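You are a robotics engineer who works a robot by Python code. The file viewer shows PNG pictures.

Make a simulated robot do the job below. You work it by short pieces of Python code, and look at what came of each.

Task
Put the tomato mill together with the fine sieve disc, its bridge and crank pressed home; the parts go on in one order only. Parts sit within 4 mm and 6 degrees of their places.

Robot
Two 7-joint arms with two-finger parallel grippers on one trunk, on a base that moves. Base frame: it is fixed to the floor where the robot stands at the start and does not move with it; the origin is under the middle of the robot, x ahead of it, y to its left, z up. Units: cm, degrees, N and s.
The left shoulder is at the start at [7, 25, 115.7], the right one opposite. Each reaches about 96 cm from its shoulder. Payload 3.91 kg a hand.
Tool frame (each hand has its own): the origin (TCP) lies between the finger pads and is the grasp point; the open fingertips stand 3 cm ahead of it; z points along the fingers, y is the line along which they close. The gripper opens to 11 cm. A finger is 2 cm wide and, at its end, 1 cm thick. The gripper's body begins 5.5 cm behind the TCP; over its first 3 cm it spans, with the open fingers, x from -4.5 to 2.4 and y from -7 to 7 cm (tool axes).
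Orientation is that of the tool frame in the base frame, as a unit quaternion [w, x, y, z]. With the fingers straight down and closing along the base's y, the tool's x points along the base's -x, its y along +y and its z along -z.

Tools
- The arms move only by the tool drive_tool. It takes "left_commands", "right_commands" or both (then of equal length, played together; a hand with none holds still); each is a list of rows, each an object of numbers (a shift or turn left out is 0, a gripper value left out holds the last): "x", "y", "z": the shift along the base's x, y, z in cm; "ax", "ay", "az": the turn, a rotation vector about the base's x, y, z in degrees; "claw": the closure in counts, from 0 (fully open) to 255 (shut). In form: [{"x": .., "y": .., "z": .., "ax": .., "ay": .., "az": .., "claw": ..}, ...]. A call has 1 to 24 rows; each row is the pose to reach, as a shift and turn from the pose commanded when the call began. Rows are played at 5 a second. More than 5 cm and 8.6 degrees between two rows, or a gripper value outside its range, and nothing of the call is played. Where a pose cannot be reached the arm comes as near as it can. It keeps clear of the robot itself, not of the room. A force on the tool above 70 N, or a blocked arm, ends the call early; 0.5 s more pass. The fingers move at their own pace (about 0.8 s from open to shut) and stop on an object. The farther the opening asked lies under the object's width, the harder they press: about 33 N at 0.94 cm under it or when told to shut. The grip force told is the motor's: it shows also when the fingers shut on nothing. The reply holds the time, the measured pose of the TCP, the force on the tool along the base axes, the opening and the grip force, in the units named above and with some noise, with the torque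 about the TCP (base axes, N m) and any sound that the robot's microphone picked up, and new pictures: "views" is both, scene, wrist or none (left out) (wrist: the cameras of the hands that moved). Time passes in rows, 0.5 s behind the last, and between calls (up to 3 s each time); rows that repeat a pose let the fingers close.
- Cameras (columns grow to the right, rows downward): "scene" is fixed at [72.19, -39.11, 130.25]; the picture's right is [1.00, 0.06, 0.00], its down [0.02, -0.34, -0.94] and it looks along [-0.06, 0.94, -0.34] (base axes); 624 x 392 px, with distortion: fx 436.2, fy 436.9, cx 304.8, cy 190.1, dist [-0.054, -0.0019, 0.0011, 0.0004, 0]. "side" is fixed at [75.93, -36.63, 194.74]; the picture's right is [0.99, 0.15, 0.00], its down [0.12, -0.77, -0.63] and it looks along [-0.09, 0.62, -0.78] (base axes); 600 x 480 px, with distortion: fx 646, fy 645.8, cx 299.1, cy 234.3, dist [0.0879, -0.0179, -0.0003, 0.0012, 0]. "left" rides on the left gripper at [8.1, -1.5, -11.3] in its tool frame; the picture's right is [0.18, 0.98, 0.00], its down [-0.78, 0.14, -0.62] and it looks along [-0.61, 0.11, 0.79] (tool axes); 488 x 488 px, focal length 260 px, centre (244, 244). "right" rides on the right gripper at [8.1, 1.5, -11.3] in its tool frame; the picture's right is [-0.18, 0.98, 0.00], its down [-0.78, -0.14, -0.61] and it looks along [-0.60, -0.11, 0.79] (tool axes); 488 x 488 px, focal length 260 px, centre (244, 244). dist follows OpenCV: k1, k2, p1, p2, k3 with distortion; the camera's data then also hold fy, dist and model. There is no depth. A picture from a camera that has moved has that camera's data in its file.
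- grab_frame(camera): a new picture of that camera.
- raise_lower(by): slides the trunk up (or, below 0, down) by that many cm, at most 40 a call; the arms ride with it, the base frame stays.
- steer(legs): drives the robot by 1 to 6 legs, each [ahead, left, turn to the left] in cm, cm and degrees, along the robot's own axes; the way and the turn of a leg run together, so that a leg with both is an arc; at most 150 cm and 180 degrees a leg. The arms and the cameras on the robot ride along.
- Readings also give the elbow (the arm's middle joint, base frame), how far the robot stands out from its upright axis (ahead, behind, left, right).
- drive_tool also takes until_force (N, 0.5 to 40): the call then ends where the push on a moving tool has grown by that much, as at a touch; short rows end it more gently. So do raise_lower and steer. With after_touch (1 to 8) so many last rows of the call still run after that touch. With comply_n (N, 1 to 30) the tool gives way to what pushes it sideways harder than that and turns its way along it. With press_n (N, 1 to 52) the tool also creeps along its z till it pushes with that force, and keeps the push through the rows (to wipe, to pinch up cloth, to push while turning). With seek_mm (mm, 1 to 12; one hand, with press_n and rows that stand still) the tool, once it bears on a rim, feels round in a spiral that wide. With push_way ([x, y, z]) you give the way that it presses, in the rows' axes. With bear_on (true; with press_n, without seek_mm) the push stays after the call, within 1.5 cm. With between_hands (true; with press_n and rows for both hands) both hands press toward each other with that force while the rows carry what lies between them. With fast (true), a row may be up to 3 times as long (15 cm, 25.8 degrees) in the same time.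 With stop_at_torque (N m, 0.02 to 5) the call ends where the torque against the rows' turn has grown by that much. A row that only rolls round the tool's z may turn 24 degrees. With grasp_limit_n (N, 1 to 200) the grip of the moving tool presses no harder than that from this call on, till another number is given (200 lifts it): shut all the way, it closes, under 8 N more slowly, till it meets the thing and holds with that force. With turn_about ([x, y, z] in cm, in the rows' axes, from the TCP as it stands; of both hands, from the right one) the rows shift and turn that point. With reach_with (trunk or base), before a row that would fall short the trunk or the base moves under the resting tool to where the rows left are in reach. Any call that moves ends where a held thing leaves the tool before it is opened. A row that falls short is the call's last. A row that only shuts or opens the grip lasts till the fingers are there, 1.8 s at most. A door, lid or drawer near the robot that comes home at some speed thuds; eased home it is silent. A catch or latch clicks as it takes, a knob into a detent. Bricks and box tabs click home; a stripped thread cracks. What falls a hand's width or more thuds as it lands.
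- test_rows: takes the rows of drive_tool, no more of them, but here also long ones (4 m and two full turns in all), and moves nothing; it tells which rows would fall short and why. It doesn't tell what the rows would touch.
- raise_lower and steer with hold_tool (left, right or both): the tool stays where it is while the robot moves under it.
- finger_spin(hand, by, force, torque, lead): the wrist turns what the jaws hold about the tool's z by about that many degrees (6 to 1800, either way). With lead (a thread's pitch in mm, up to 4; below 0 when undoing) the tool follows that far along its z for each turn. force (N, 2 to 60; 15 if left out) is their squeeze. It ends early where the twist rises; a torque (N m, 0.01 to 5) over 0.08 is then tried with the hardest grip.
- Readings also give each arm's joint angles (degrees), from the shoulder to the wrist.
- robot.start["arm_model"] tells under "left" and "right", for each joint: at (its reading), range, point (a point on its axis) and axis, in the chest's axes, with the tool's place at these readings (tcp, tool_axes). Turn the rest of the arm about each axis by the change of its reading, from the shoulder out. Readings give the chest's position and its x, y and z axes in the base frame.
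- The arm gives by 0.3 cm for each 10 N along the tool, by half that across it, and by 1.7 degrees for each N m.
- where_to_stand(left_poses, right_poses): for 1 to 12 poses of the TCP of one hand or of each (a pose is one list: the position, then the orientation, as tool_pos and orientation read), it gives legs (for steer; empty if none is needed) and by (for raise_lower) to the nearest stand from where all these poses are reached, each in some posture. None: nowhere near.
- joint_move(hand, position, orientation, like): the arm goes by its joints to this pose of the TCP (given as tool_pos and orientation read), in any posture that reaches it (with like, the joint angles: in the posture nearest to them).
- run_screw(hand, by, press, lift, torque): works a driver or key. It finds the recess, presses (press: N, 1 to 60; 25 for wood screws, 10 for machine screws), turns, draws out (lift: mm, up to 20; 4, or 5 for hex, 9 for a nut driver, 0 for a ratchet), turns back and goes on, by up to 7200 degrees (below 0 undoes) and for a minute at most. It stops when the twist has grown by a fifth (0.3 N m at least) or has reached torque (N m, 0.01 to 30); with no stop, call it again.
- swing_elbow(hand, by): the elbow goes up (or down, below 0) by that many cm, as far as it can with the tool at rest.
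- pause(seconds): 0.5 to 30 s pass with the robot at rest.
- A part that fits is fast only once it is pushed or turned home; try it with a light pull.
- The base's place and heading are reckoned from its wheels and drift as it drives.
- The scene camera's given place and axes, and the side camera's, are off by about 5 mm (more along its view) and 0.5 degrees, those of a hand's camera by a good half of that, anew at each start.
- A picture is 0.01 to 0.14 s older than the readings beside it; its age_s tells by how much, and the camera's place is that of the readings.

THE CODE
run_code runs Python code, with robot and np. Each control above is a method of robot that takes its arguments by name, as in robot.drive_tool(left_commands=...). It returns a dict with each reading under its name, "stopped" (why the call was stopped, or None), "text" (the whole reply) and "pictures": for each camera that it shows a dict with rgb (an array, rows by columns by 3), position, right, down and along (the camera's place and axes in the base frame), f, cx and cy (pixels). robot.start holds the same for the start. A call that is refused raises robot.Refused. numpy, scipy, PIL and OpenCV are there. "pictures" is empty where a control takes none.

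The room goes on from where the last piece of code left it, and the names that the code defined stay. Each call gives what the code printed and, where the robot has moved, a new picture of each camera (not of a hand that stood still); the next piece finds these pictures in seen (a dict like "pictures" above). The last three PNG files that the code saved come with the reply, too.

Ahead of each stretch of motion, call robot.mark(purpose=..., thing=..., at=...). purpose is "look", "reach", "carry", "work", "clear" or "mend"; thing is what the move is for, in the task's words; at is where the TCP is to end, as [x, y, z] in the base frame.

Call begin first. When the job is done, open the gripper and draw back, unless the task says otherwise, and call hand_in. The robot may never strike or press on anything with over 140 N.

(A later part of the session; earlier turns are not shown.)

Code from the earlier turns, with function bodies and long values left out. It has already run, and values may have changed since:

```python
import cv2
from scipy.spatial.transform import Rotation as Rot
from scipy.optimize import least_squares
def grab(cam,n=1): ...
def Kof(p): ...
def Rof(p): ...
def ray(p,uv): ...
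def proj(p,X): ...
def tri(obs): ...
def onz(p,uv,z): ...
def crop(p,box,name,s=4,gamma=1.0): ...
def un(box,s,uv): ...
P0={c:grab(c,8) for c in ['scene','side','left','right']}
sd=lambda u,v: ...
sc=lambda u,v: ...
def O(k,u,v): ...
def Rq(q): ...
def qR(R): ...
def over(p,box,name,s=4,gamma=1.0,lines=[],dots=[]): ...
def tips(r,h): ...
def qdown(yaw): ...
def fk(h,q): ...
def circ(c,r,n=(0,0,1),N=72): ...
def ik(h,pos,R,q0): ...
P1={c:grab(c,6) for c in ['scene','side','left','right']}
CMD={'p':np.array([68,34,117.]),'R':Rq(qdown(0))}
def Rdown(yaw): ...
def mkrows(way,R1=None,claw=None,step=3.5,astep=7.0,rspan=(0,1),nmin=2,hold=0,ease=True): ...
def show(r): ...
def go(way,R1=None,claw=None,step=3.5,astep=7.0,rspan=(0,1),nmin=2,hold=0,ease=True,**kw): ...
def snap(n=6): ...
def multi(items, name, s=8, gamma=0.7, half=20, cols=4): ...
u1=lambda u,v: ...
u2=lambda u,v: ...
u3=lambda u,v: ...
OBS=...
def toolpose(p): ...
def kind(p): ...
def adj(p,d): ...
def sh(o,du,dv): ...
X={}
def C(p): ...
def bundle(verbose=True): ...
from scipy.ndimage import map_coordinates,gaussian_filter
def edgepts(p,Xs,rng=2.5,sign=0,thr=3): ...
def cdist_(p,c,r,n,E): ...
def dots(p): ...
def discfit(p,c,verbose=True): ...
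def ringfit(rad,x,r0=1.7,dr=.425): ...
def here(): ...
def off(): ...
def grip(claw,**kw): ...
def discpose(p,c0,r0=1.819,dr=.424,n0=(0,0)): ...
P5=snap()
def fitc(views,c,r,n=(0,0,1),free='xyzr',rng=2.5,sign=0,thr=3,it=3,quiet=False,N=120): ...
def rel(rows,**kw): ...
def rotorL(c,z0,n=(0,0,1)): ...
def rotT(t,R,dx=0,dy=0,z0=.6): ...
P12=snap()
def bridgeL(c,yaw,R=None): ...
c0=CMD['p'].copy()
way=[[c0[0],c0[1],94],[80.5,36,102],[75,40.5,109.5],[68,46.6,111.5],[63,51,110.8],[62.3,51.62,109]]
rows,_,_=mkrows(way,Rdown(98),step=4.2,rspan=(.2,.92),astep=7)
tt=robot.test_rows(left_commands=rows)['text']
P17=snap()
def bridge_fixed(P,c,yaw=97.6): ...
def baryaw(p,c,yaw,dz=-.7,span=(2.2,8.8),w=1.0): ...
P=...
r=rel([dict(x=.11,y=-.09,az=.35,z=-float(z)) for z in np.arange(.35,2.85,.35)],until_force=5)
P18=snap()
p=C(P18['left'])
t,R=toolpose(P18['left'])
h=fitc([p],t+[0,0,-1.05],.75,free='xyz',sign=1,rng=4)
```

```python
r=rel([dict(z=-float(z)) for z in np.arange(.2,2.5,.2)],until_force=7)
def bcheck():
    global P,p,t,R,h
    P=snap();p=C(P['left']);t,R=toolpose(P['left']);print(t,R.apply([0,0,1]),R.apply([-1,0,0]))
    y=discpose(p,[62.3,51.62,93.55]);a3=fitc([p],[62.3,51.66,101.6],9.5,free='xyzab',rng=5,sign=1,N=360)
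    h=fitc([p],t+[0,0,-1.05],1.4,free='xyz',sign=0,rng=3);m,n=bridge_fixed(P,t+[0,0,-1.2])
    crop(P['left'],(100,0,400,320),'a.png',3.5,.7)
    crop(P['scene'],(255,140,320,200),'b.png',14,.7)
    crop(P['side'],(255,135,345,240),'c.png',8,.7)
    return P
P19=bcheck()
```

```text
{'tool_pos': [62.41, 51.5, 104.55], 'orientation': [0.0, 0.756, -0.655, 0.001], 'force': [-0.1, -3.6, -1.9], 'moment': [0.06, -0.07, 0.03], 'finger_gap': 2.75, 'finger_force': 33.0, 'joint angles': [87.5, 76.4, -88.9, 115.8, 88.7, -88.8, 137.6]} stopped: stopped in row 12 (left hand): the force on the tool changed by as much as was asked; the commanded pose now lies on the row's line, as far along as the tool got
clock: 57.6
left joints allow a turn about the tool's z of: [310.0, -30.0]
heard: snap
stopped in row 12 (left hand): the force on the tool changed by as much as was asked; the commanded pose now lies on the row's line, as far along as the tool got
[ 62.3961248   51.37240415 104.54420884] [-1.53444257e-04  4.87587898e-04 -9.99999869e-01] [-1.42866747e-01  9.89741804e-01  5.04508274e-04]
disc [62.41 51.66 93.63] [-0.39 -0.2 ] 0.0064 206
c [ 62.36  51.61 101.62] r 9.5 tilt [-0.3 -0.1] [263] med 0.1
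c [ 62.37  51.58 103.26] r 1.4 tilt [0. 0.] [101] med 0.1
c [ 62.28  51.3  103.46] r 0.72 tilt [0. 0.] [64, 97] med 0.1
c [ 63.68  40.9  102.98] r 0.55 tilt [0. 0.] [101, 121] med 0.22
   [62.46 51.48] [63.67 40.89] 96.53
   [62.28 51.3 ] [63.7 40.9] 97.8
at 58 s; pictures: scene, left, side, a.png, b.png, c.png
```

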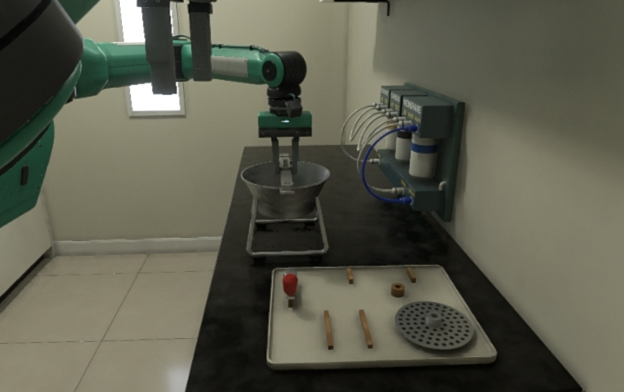

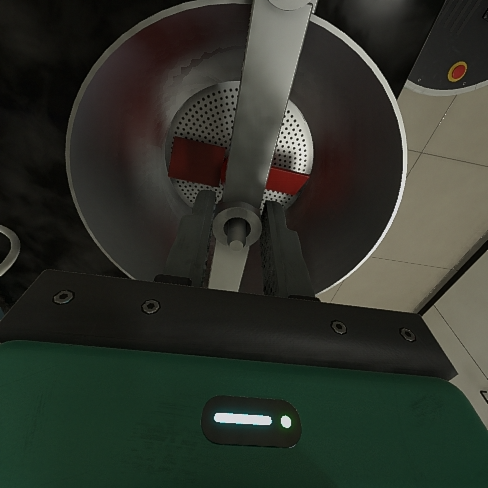

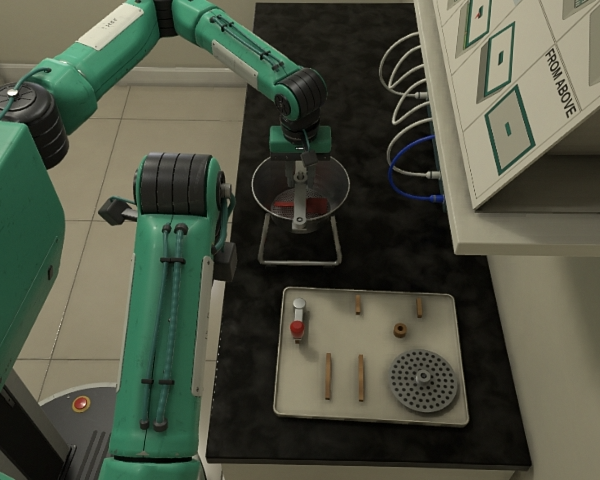

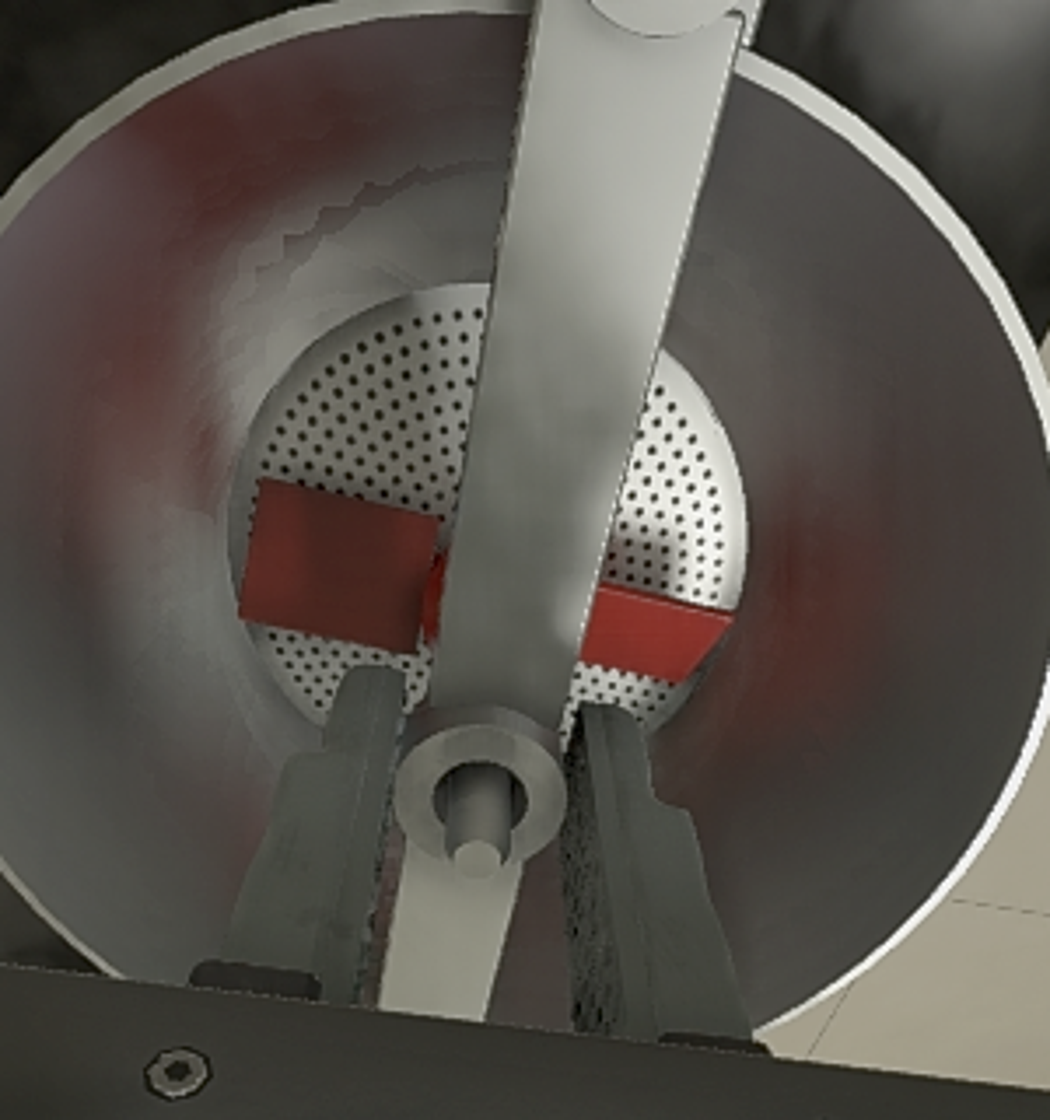

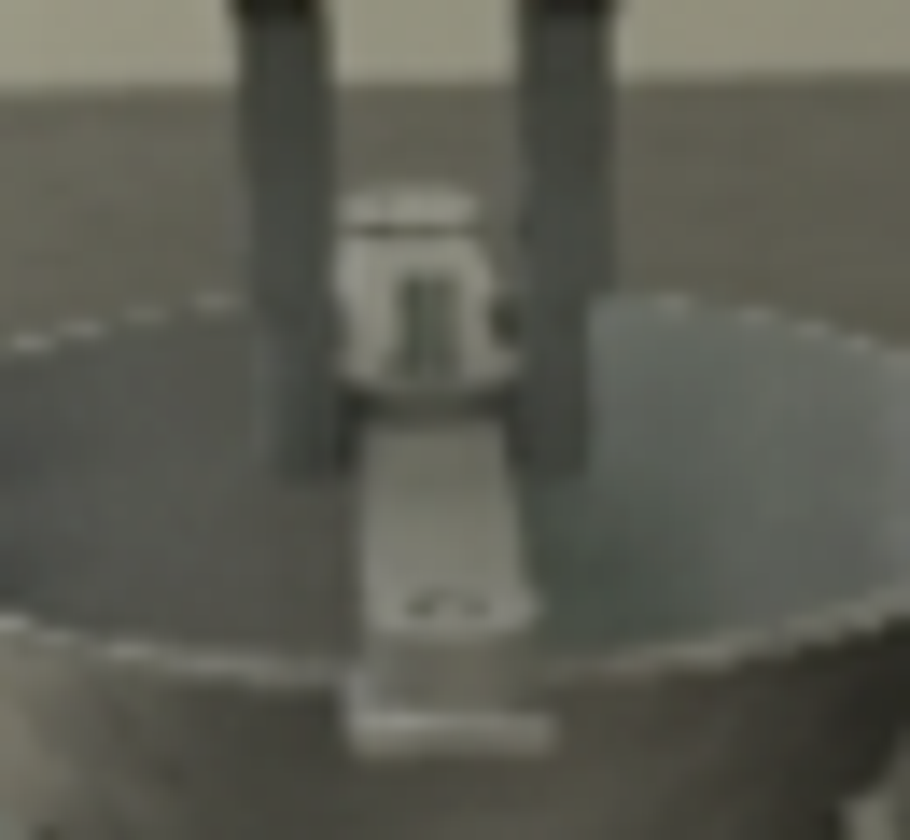

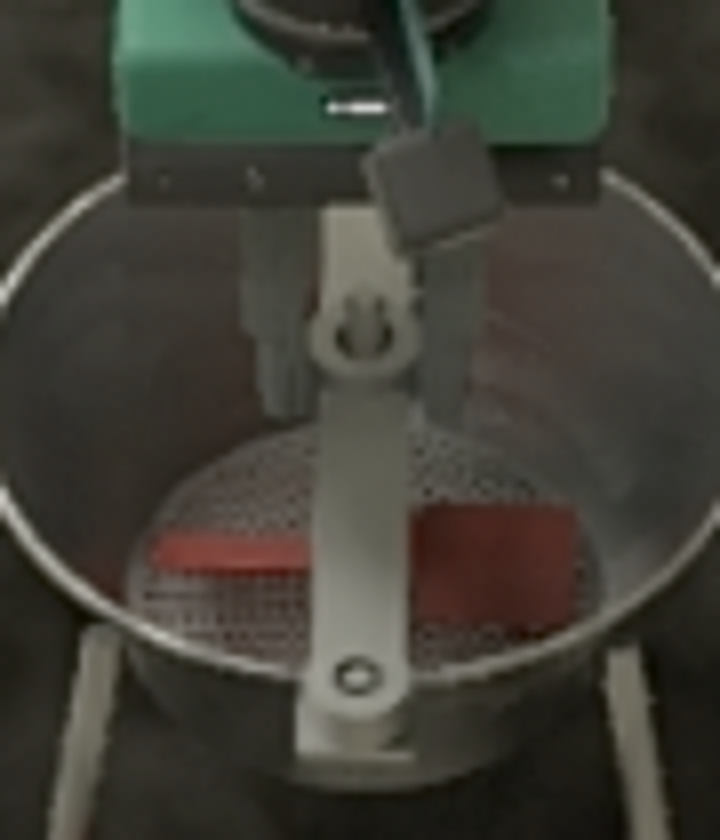

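```python
def millshift(P):
    for c in('scene','side'):
        bx_=(230,200,340,262) if c=='scene' else (245,238,355,275)
        A=P0[c]['flt'].mean(2)[bx_[1]:bx_[3],bx_[0]:bx_[2]].astype(np.float32);B_=P[c]['flt'].mean(2)[bx_[1]:bx_[3],bx_[0]:bx_[2]].astype(np.float32)
        print(c,cv2.findTransformECC(A,B_,np.eye(2,3,dtype=np.float32),cv2.MOTION_TRANSLATION)[1][:,2].round(2))
millshift(P19)
robot.mark(purpose='work',thing='bridge',at=[62.4,51.45,104.4])
r=rel([dict(z=-.2),dict(z=-.4),dict(z=-.6),dict(z=-.7),dict(z=-.7),dict(z=-.7)],until_force=28)
P20=bcheck();millshift(P20)
```

```text
scene [0.04 0.  ]
side [0.01 0.1 ]
{'tool_pos': [62.41, 51.5, 104.54], 'orientation': [-0.001, 0.756, -0.655, 0.002], 'force': [-1.7, -2.0, 14.2], 'mean force': [-0.85, -1.72, 14.2], 'moment': [0.01, 0.13, -0.01], 'finger_gap': 2.75, 'finger_force': 33.4, 'joint angles': [87.3, 76.3, -88.7, 115.5, 88.7, -88.8, 137.4]} stopped: None
clock: 58.9
left joints allow a turn about the tool's z of: [310.0, -30.0]
[ 62.39296216  51.37542016 104.54471508] [ 5.16777453e-04  7.76318225e-04 -9.99999565e-01] [-1.42960099e-01  9.89728209e-01  6.94465793e-04]
disc [62.41 51.66 93.63] [-0.25 -0.05] 0.0066 212
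c [ 62.36  51.62 101.62] r 9.5 tilt [-0.3 -0.1] [263] med 0.1
c [ 62.37  51.59 103.26] r 1.4 tilt [0. 0.] [99] med 0.1
c [ 62.28  51.25 103.51] r 0.72 tilt [0. 0.] [65, 96] med 0.13
c [ 63.67  40.91 102.96] r 0.55 tilt [0. 0.] [84, 121] med 0.22
   [62.48 51.4 ] [63.67 40.89] 96.47
   [62.28 51.25] [63.7  40.92] 97.8
scene [ 0.05 -0.  ]
side [0.02 0.11]
at 59 s; pictures: scene, side, a.png, b.png, c.png
```

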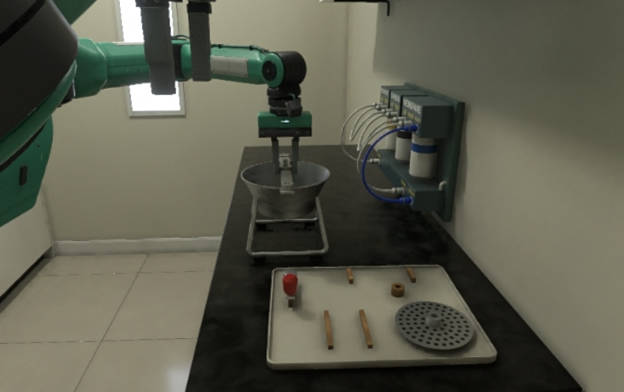

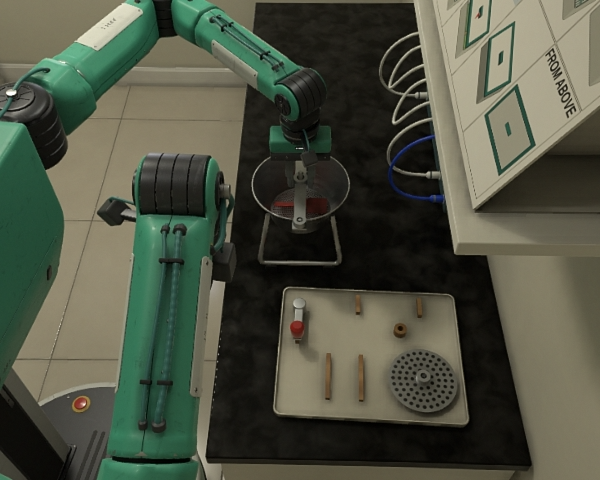

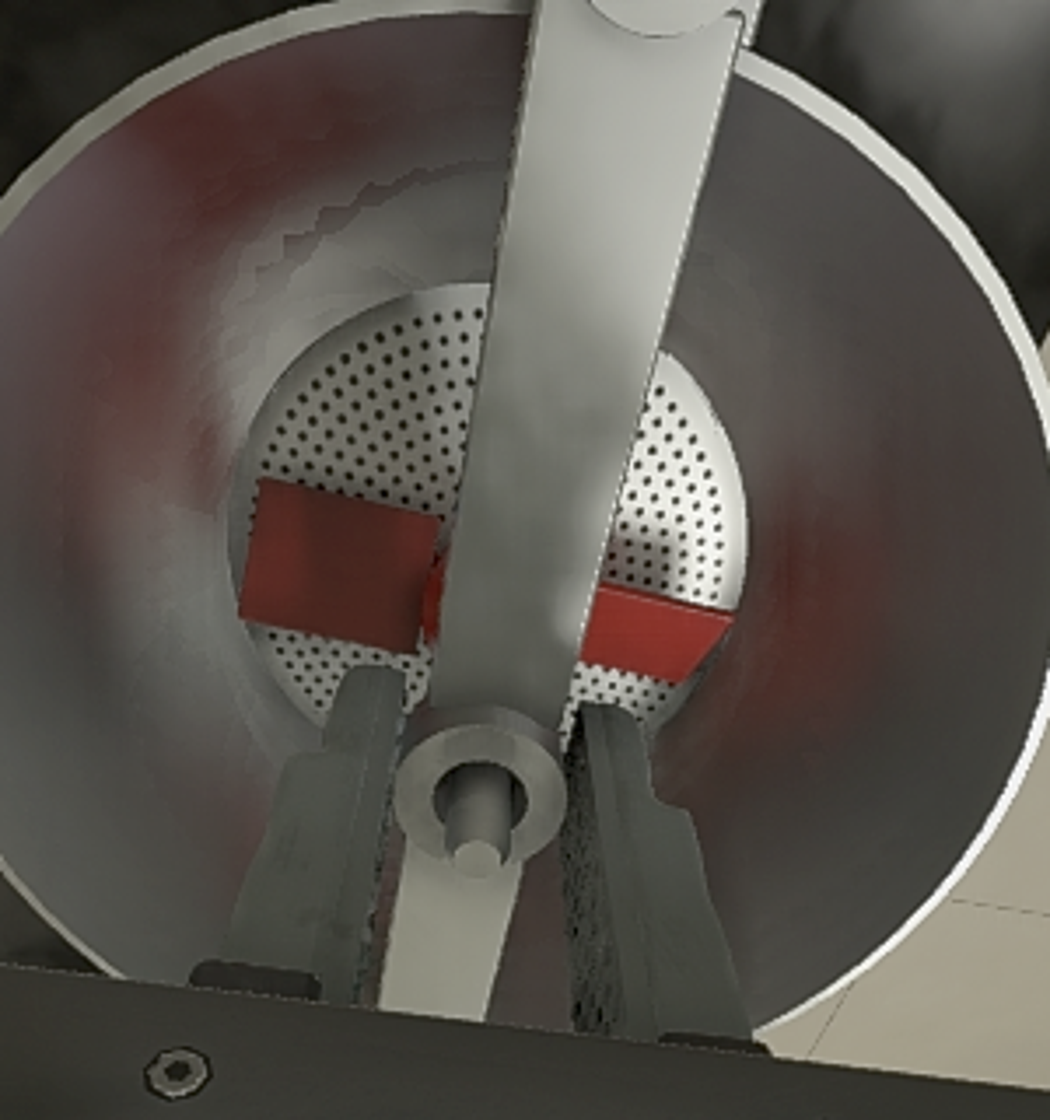

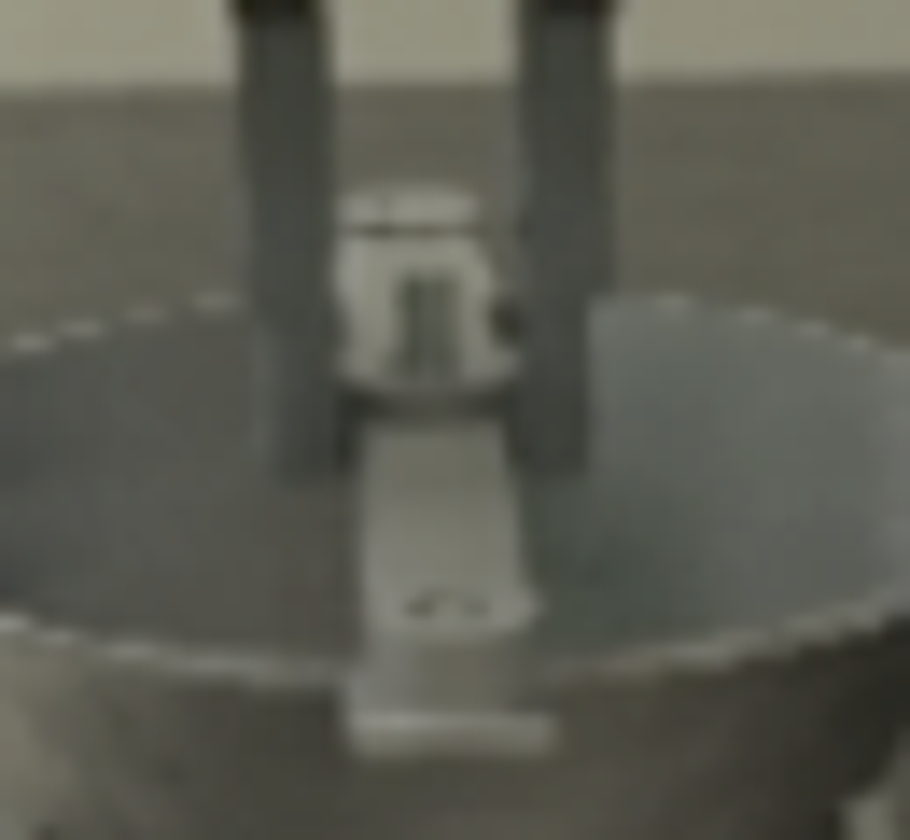

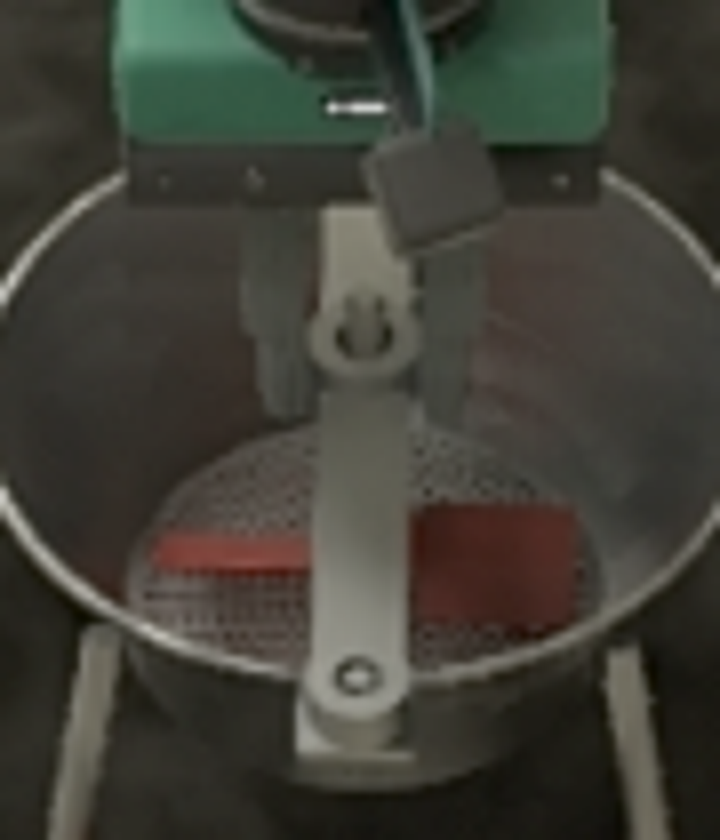

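```python
r=rel([dict(z=.4),dict(z=.7),dict(z=.88),dict(z=.88),dict(z=.88)])
P21=snap(4);print(toolpose(P21['left'])[0]);millshift(P21);discpose(C(P21['left']),[62.3,51.62,93.55]);
```

```text
{'tool_pos': [62.4, 51.54, 104.56], 'orientation': [0.0, 0.756, -0.655, 0.002], 'force': [0.9, -4.5, -5.2], 'mean force': [1.62, -5.07, -4.61], 'moment': [-0.04, -0.07, 0.03], 'finger_gap': 2.75, 'finger_force': 33.2, 'joint angles': [87.3, 76.6, -88.5, 115.9, 88.8, -88.8, 137.5]} stopped: None
clock: 60.0
left joints allow a turn about the tool's z of: [310.0, -30.0]
[ 62.27701121  51.38651362 104.43098529]
scene [ 0.04 -0.1 ]
side [ 0.01 -0.02]
disc [62.32 51.63 93.52] [-0.51  0.23] 0.0066 207
at 60 s; pictures: scene, side
```

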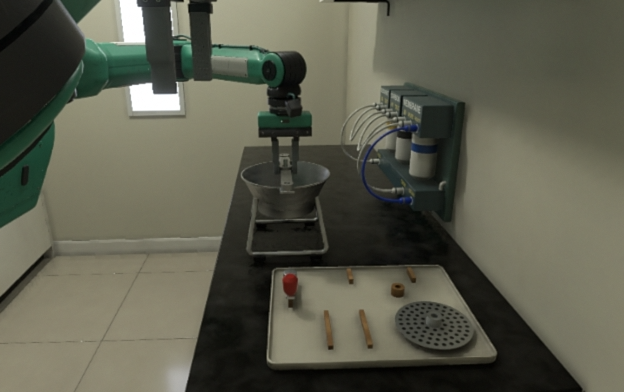

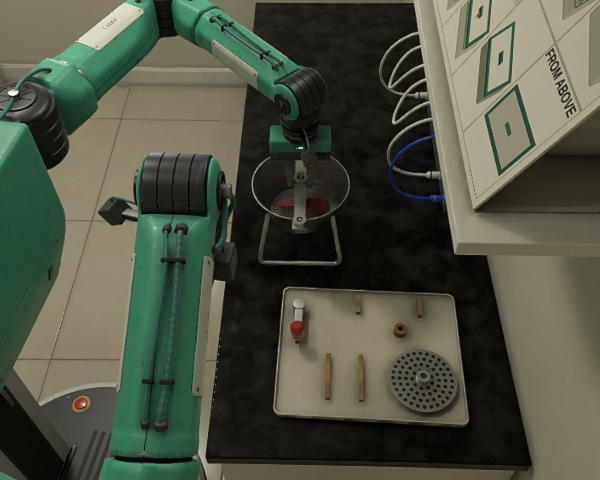

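```python
robot.mark(purpose='clear',thing='bridge',at=[62.4,51.5,110])
r=rel([dict(z=-.15,claw=150)]*3+[dict(z=1,claw=150),dict(z=3.3),dict(z=5.3)])
P22=snap();p=C(P22['left']);t,R=toolpose(P22['left']);print(t,R.apply([0,0,1]),R.apply([-1,0,0]));millshift(P22)
CMD['p']=(t+np.array(r['left_tool_pos']))/2;CMD['R']=Rdown(98.35)
y=discpose(p,[62.3,51.62,93.55]);a3=fitc([p],[62.3,51.66,101.6],9.5,free='xyzab',rng=5,sign=1,N=360)
over(p,(100,0,400,320),'a.png',3.5,.7,bridgeL([a3[0],a3[1],103.3],97.7))
cx,cy,cz=X['cap']
def crankL(c,yaw=95.7,R=None):
    R=Rot.from_euler('z',yaw,degrees=True) if R is None else R;T=lambda P:R.apply(P)+np.array(c)
    return [T(circ([0,0,0],1.25)),T(circ([0,0,-2.2],1.25)),T([[-1,.8,-.5],[-8,.8,-.5],[-8,-.8,-.5],[-1,-.8,-.5]]),T(circ([-7.03,0,3.68],.9))]
over(C(P12['left']),(0,70,70,140),'b.png',12,.8,crankL(X['cap']))
over(C(P0['left']),(120,210,170,250),'c.png',16,.8,crankL(X['cap']))
```

```text
{'tool_pos': [62.46, 51.52, 109.98], 'orientation': [0.002, 0.756, -0.655, 0.002], 'force': [0.7, 0.4, 0.5], 'moment': [0.01, -0.01, 0.03], 'finger_gap': 4.55, 'finger_force': 0.0, 'joint angles': [91.1, 76.1, -84.3, 115.3, 93.1, -95.7, 137.6]} stopped: None
clock: 61.7
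left joints allow a turn about the tool's z of: [310.0, -30.0]
[ 62.50314453  51.50055071 109.9637585 ] [ 0.00285104 -0.00241829 -0.99999301] [-0.14247843  0.98979395 -0.00279984]
scene [ 0.01 -0.  ]
side [0.02 0.13]
disc [62.56 51.72 93.53] [-0.3   0.12] 0.0072 228
c [ 62.49  51.67 101.54] r 9.5 tilt [-0.5 -0.1] [297] med 0.1
at 62 s; pictures: scene, left, side, a.png, b.png, c.png
```

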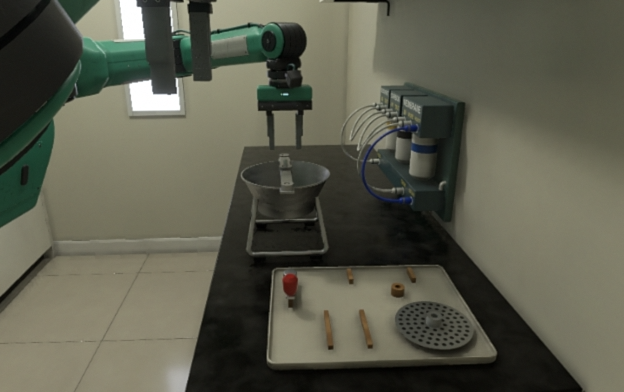

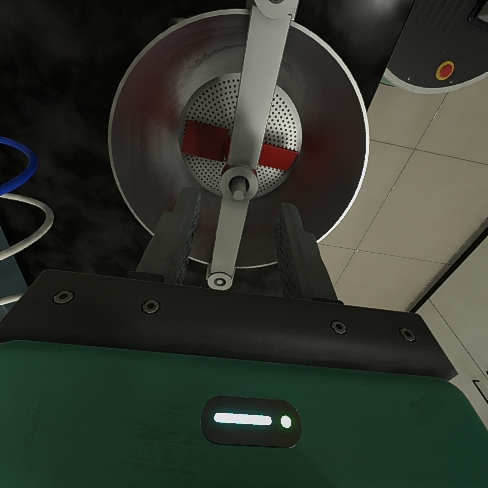

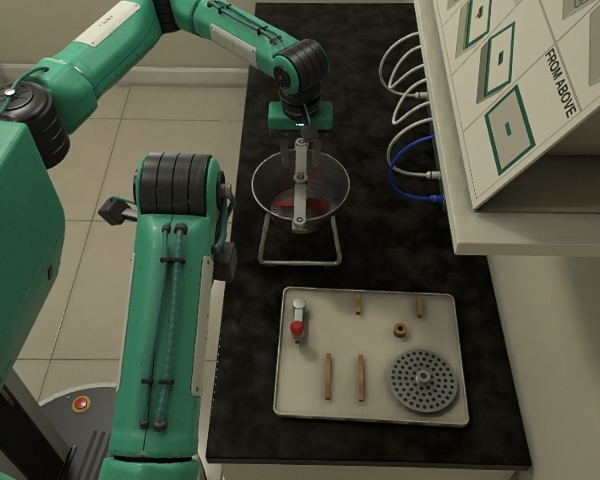

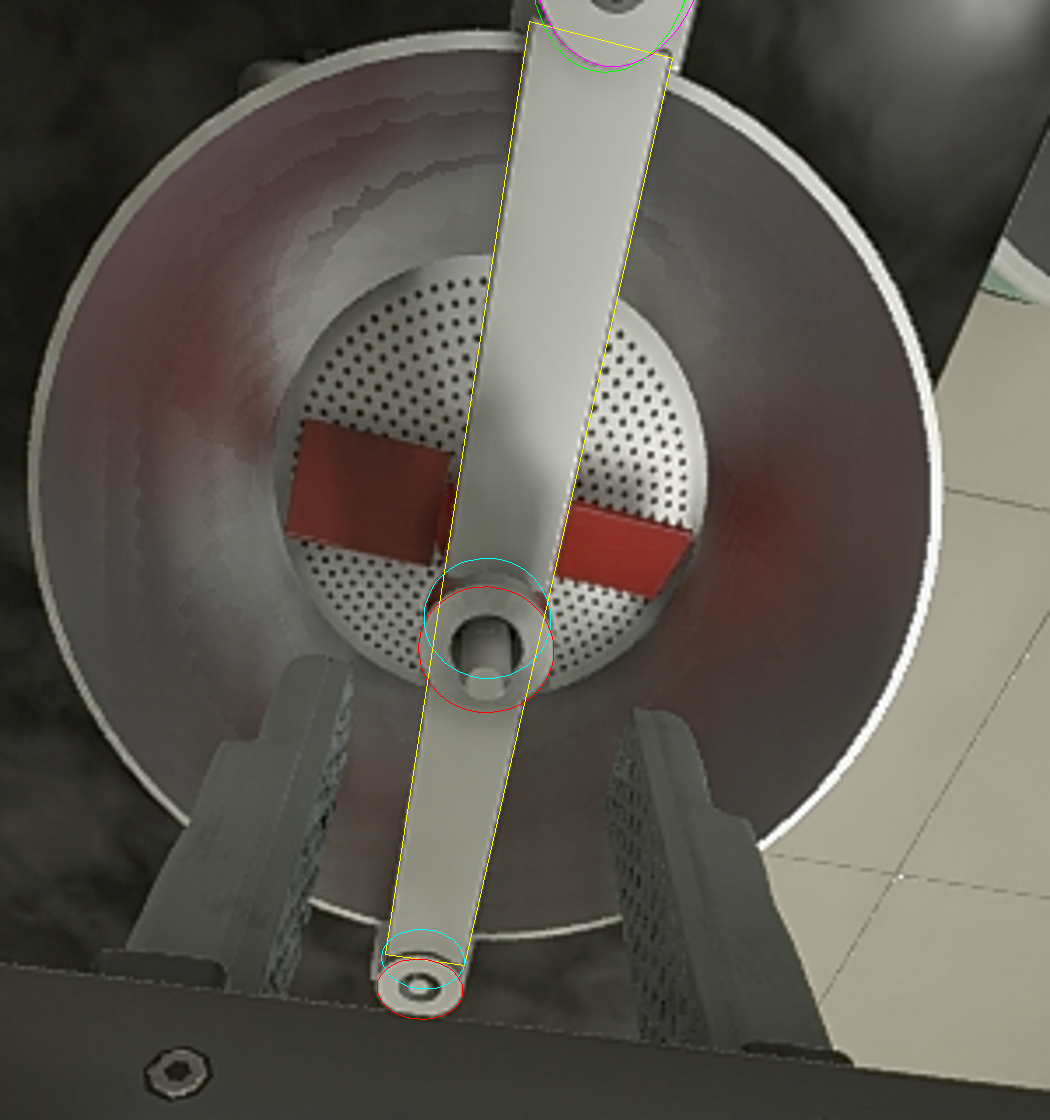

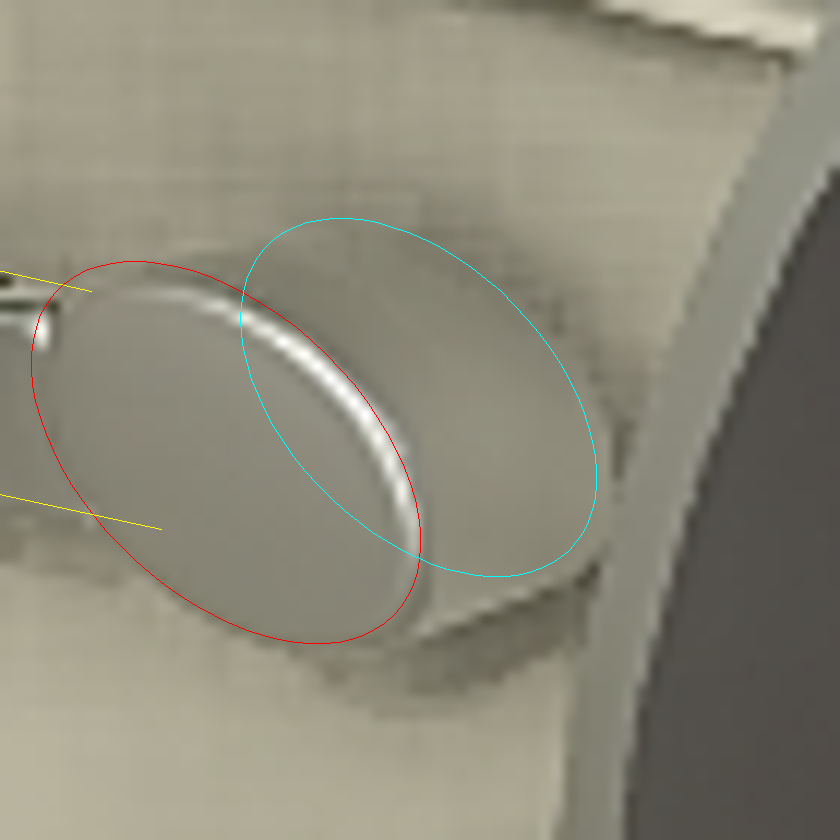

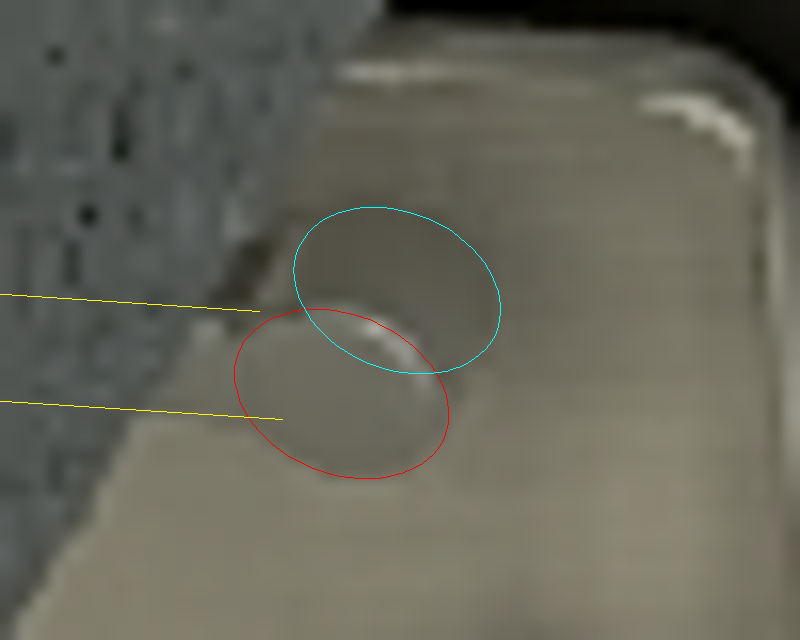

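```python
robot.mark(purpose='reach',thing='crank',at=[64.86,32.16,89.35])
way=[[63.7,41,109.7],[64.7,33.3,106],[64.86,32.0,100],[64.86,32.1,94.5]]
rows,_,_=mkrows(way+[[64.86,32.16,89.3]],Rdown(96),step=4);tt=robot.test_rows(left_commands=rows)['text'];print(tt);assert 'fall short' not in tt
r=go(way,Rdown(96),step=4,claw=158)
P23=snap();p=C(P23['left']);t,R=toolpose(P23['left']);print(t,R.apply([0,0,1]),R.apply([-1,0,0]),r['left_elbow'])
h=fitc([p],X['cap'],1.22,free='xyr',rng=5)
over(p,(120,0,380,300),'a.png',4,.8,crankL(h[:3]))
crop(P23['scene'],(220,100,370,330),'b.png',4.5,.7)
```

```text
every row is in reach
{'tool_pos': [64.69, 32.07, 94.5], 'orientation': [0.0, 0.745, -0.668, -0.002], 'force': [0.1, -0.7, -0.7], 'moment': [0.01, 0.04, 0.01], 'finger_gap': 4.15, 'finger_force': 0.1, 'joint angles': [78.8, 50.3, -93.8, 114.6, 78.0, -81.9, 161.6]} stopped: None
clock: 65.0
left joints allow a turn about the tool's z of: [330.0, -10.0]
[64.63861341 32.00951966 94.49904183] [-7.01651548e-04  2.20077618e-03 -9.99997332e-01] [-0.10765449  0.99418579  0.00226352] [47.18, 64.33, 119.41]
c [64.99 32.16 88.23] r 1.153 tilt [0. 0.] [121] med 0.1
at 65 s; pictures: scene, left, side, a.png, b.png
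```

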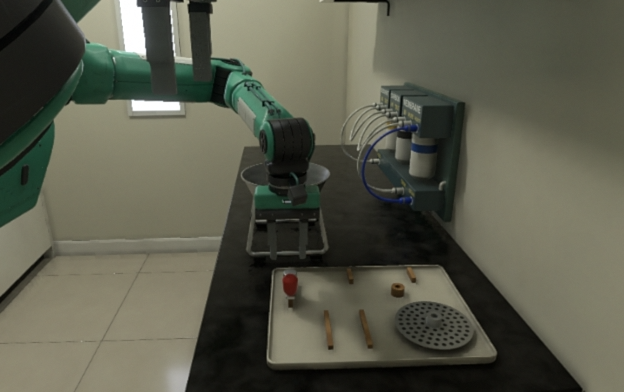

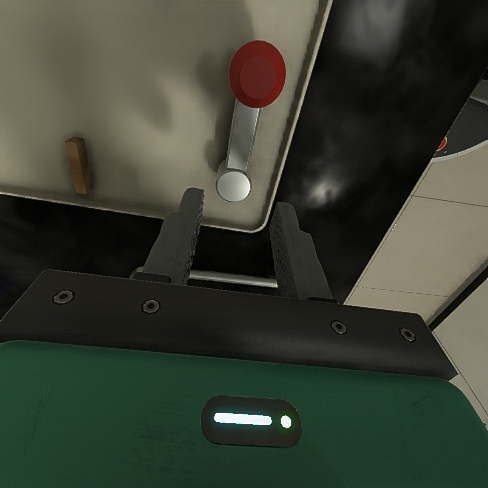

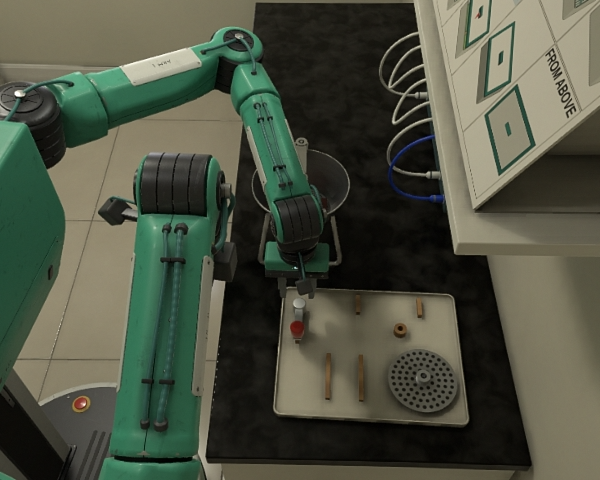

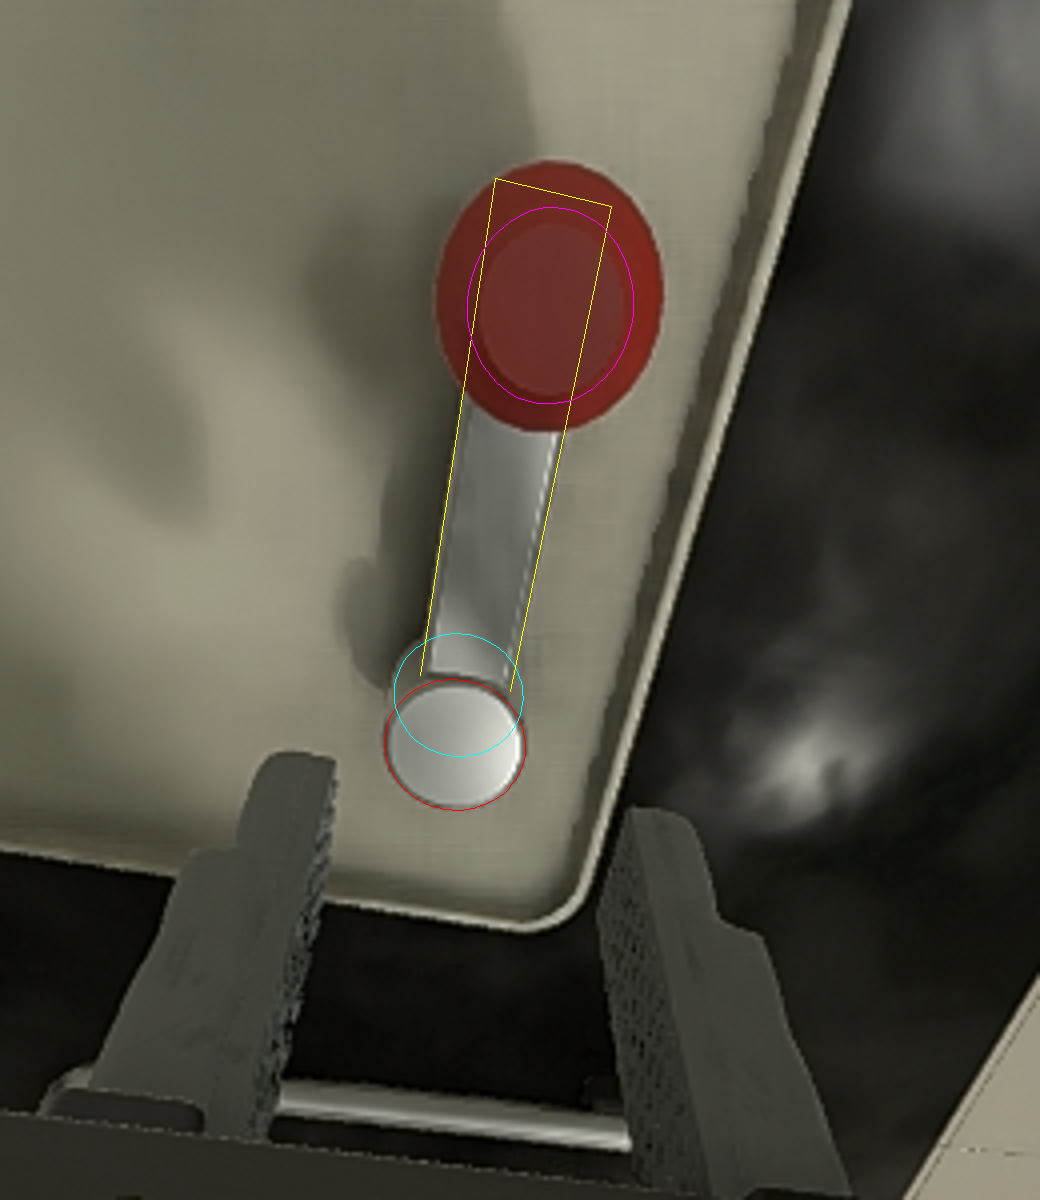

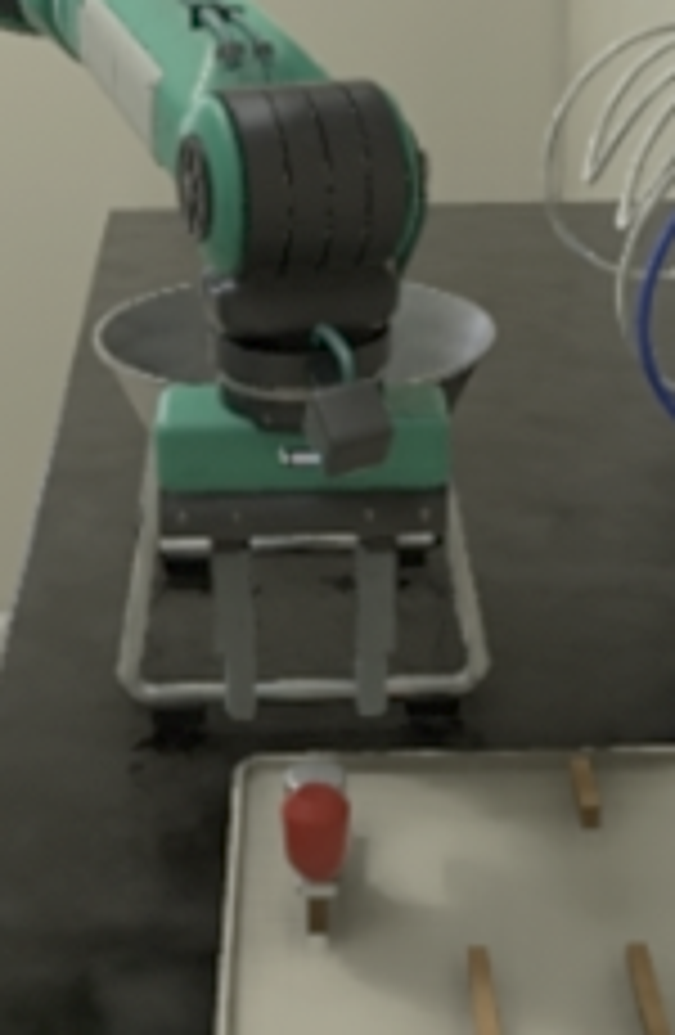

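```python
g=P23['left']['flt'].mean(2)
for v in(185,195):
    print(v,[(u,int(g[v,u])) for u in range(266,286)])
for z in(86.3,86.7,87.1):
    print(z,onz(p,un((120,0),4,(622,770)),z),onz(p,un((120,0),4,(636,770)),z),onz(C(P0['left']),un((120,170),5,(150,212)),z),onz(C(P0['side']),un((260,270),5,(113,165)),z),onz(C(P1['left']),u1(60,355),z))
print(onz(p,un((120,0),4,(598,770)),85.7))
```

```text
185 [(266, 102), (267, 95), (268, 84), (269, 69), (270, 40), (271, 38), (272, 37), (273, 37), (274, 48), (275, 117), (276, 139), (277, 155), (278, 31), (279, 4), (280, 9), (281, 11), (282, 11), (283, 11), (284, 13), (285, 13)]
195 [(266, 71), (267, 38), (268, 37), (269, 33), (270, 33), (271, 39), (272, 95), (273, 138), (274, 167), (275, 35), (276, 0), (277, 8), (278, 9), (279, 10), (280, 10), (281, 11), (282, 11), (283, 12), (284, 13), (285, 14)]
86.3 [61.48 32.59 86.3 ] [61.21 32.51 86.3 ] [60.79 33.41 86.3 ] [61.39 32.95 86.3 ] [61.31 32.56 86.3 ]
86.7 [61.59 32.41 86.7 ] [61.32 32.34 86.7 ] [60.52 33.53 86.7 ] [61.45 32.69 86.7 ] [61.17 32.78 86.7 ]
87.1 [61.69 32.24 87.1 ] [61.44 32.16 87.1 ] [60.26 33.65 87.1 ] [61.5  32.43 87.1 ] [61.02 33.01 87.1 ]
[61.79 33.   85.7 ]
at 65 s; pictures: none, as the robot has not moved
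```

```python
c0=CMD['p'].copy()
r=go([c0+[.28,.12,-2.5],c0+[.28,.12,-5.05]],step=1.3,claw=171)
P24a=snap(4);p=C(P24a['left']);t,R=toolpose(P24a['left']);print(t);h=fitc([p],[64.99,32.16,88.23],1.15,free='xyr',rng=6);millshift(P24a)
assert r['stopped'] is None and abs(h[0]-t[0])<.35 and abs(h[1]-t[1])<.35
r=grip(255)
P24=snap();p=C(P24['left']);t,R=toolpose(P24['left']);print(t,R.apply([0,0,1]))
h=fitc([p],[t[0],t[1],88.23],1.15,free='xyr',rng=6)
over(p,(120,0,380,300),'a.png',4,.8,crankL(h[:3]))
crop(P24['scene'],(230,180,360,330),'b.png',6,.7)
```

```text
{'tool_pos': [64.96, 32.29, 89.38], 'orientation': [0.001, 0.745, -0.668, -0.003], 'force': [0.2, 0.2, -0.1], 'moment': [-0.02, 0.02, 0.0], 'finger_gap': 3.64, 'finger_force': 0.0, 'joint angles': [75.2, 49.0, -96.6, 111.2, 74.0, -77.2, 160.8]} stopped: None
clock: 66.5
left joints allow a turn about the tool's z of: [330.0, -10.0]
[64.96596489 32.06643255 89.49283782]
c [64.95 32.21 88.23] r 1.168 tilt [0. 0.] [119] med 0.2
scene [-0.13  0.19]
side [0.17 0.84]
{'tool_pos': [64.97, 32.27, 89.38], 'orientation': [0.0, 0.745, -0.667, -0.002], 'force': [-0.3, -0.5, 0.0], 'mean force': [0.14, 0.01, -0.08], 'moment': [-0.01, 0.02, 0.0], 'finger_gap': 2.53, 'finger_force': 33.3, 'joint angles': [75.2, 48.9, -96.6, 111.1, 74.1, -77.2, 160.7]} stopped: None
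clock: 67.1
left joints allow a turn about the tool's z of: [330.0, -10.0]
[64.96692713 32.04483336 89.49660144] [-0.00437036  0.00205618 -0.99998834]
c [64.94 32.19 88.23] r 1.167 tilt [0. 0.] [116] med 0.22
at 67 s; pictures: scene, left, side, a.png, b.png
```

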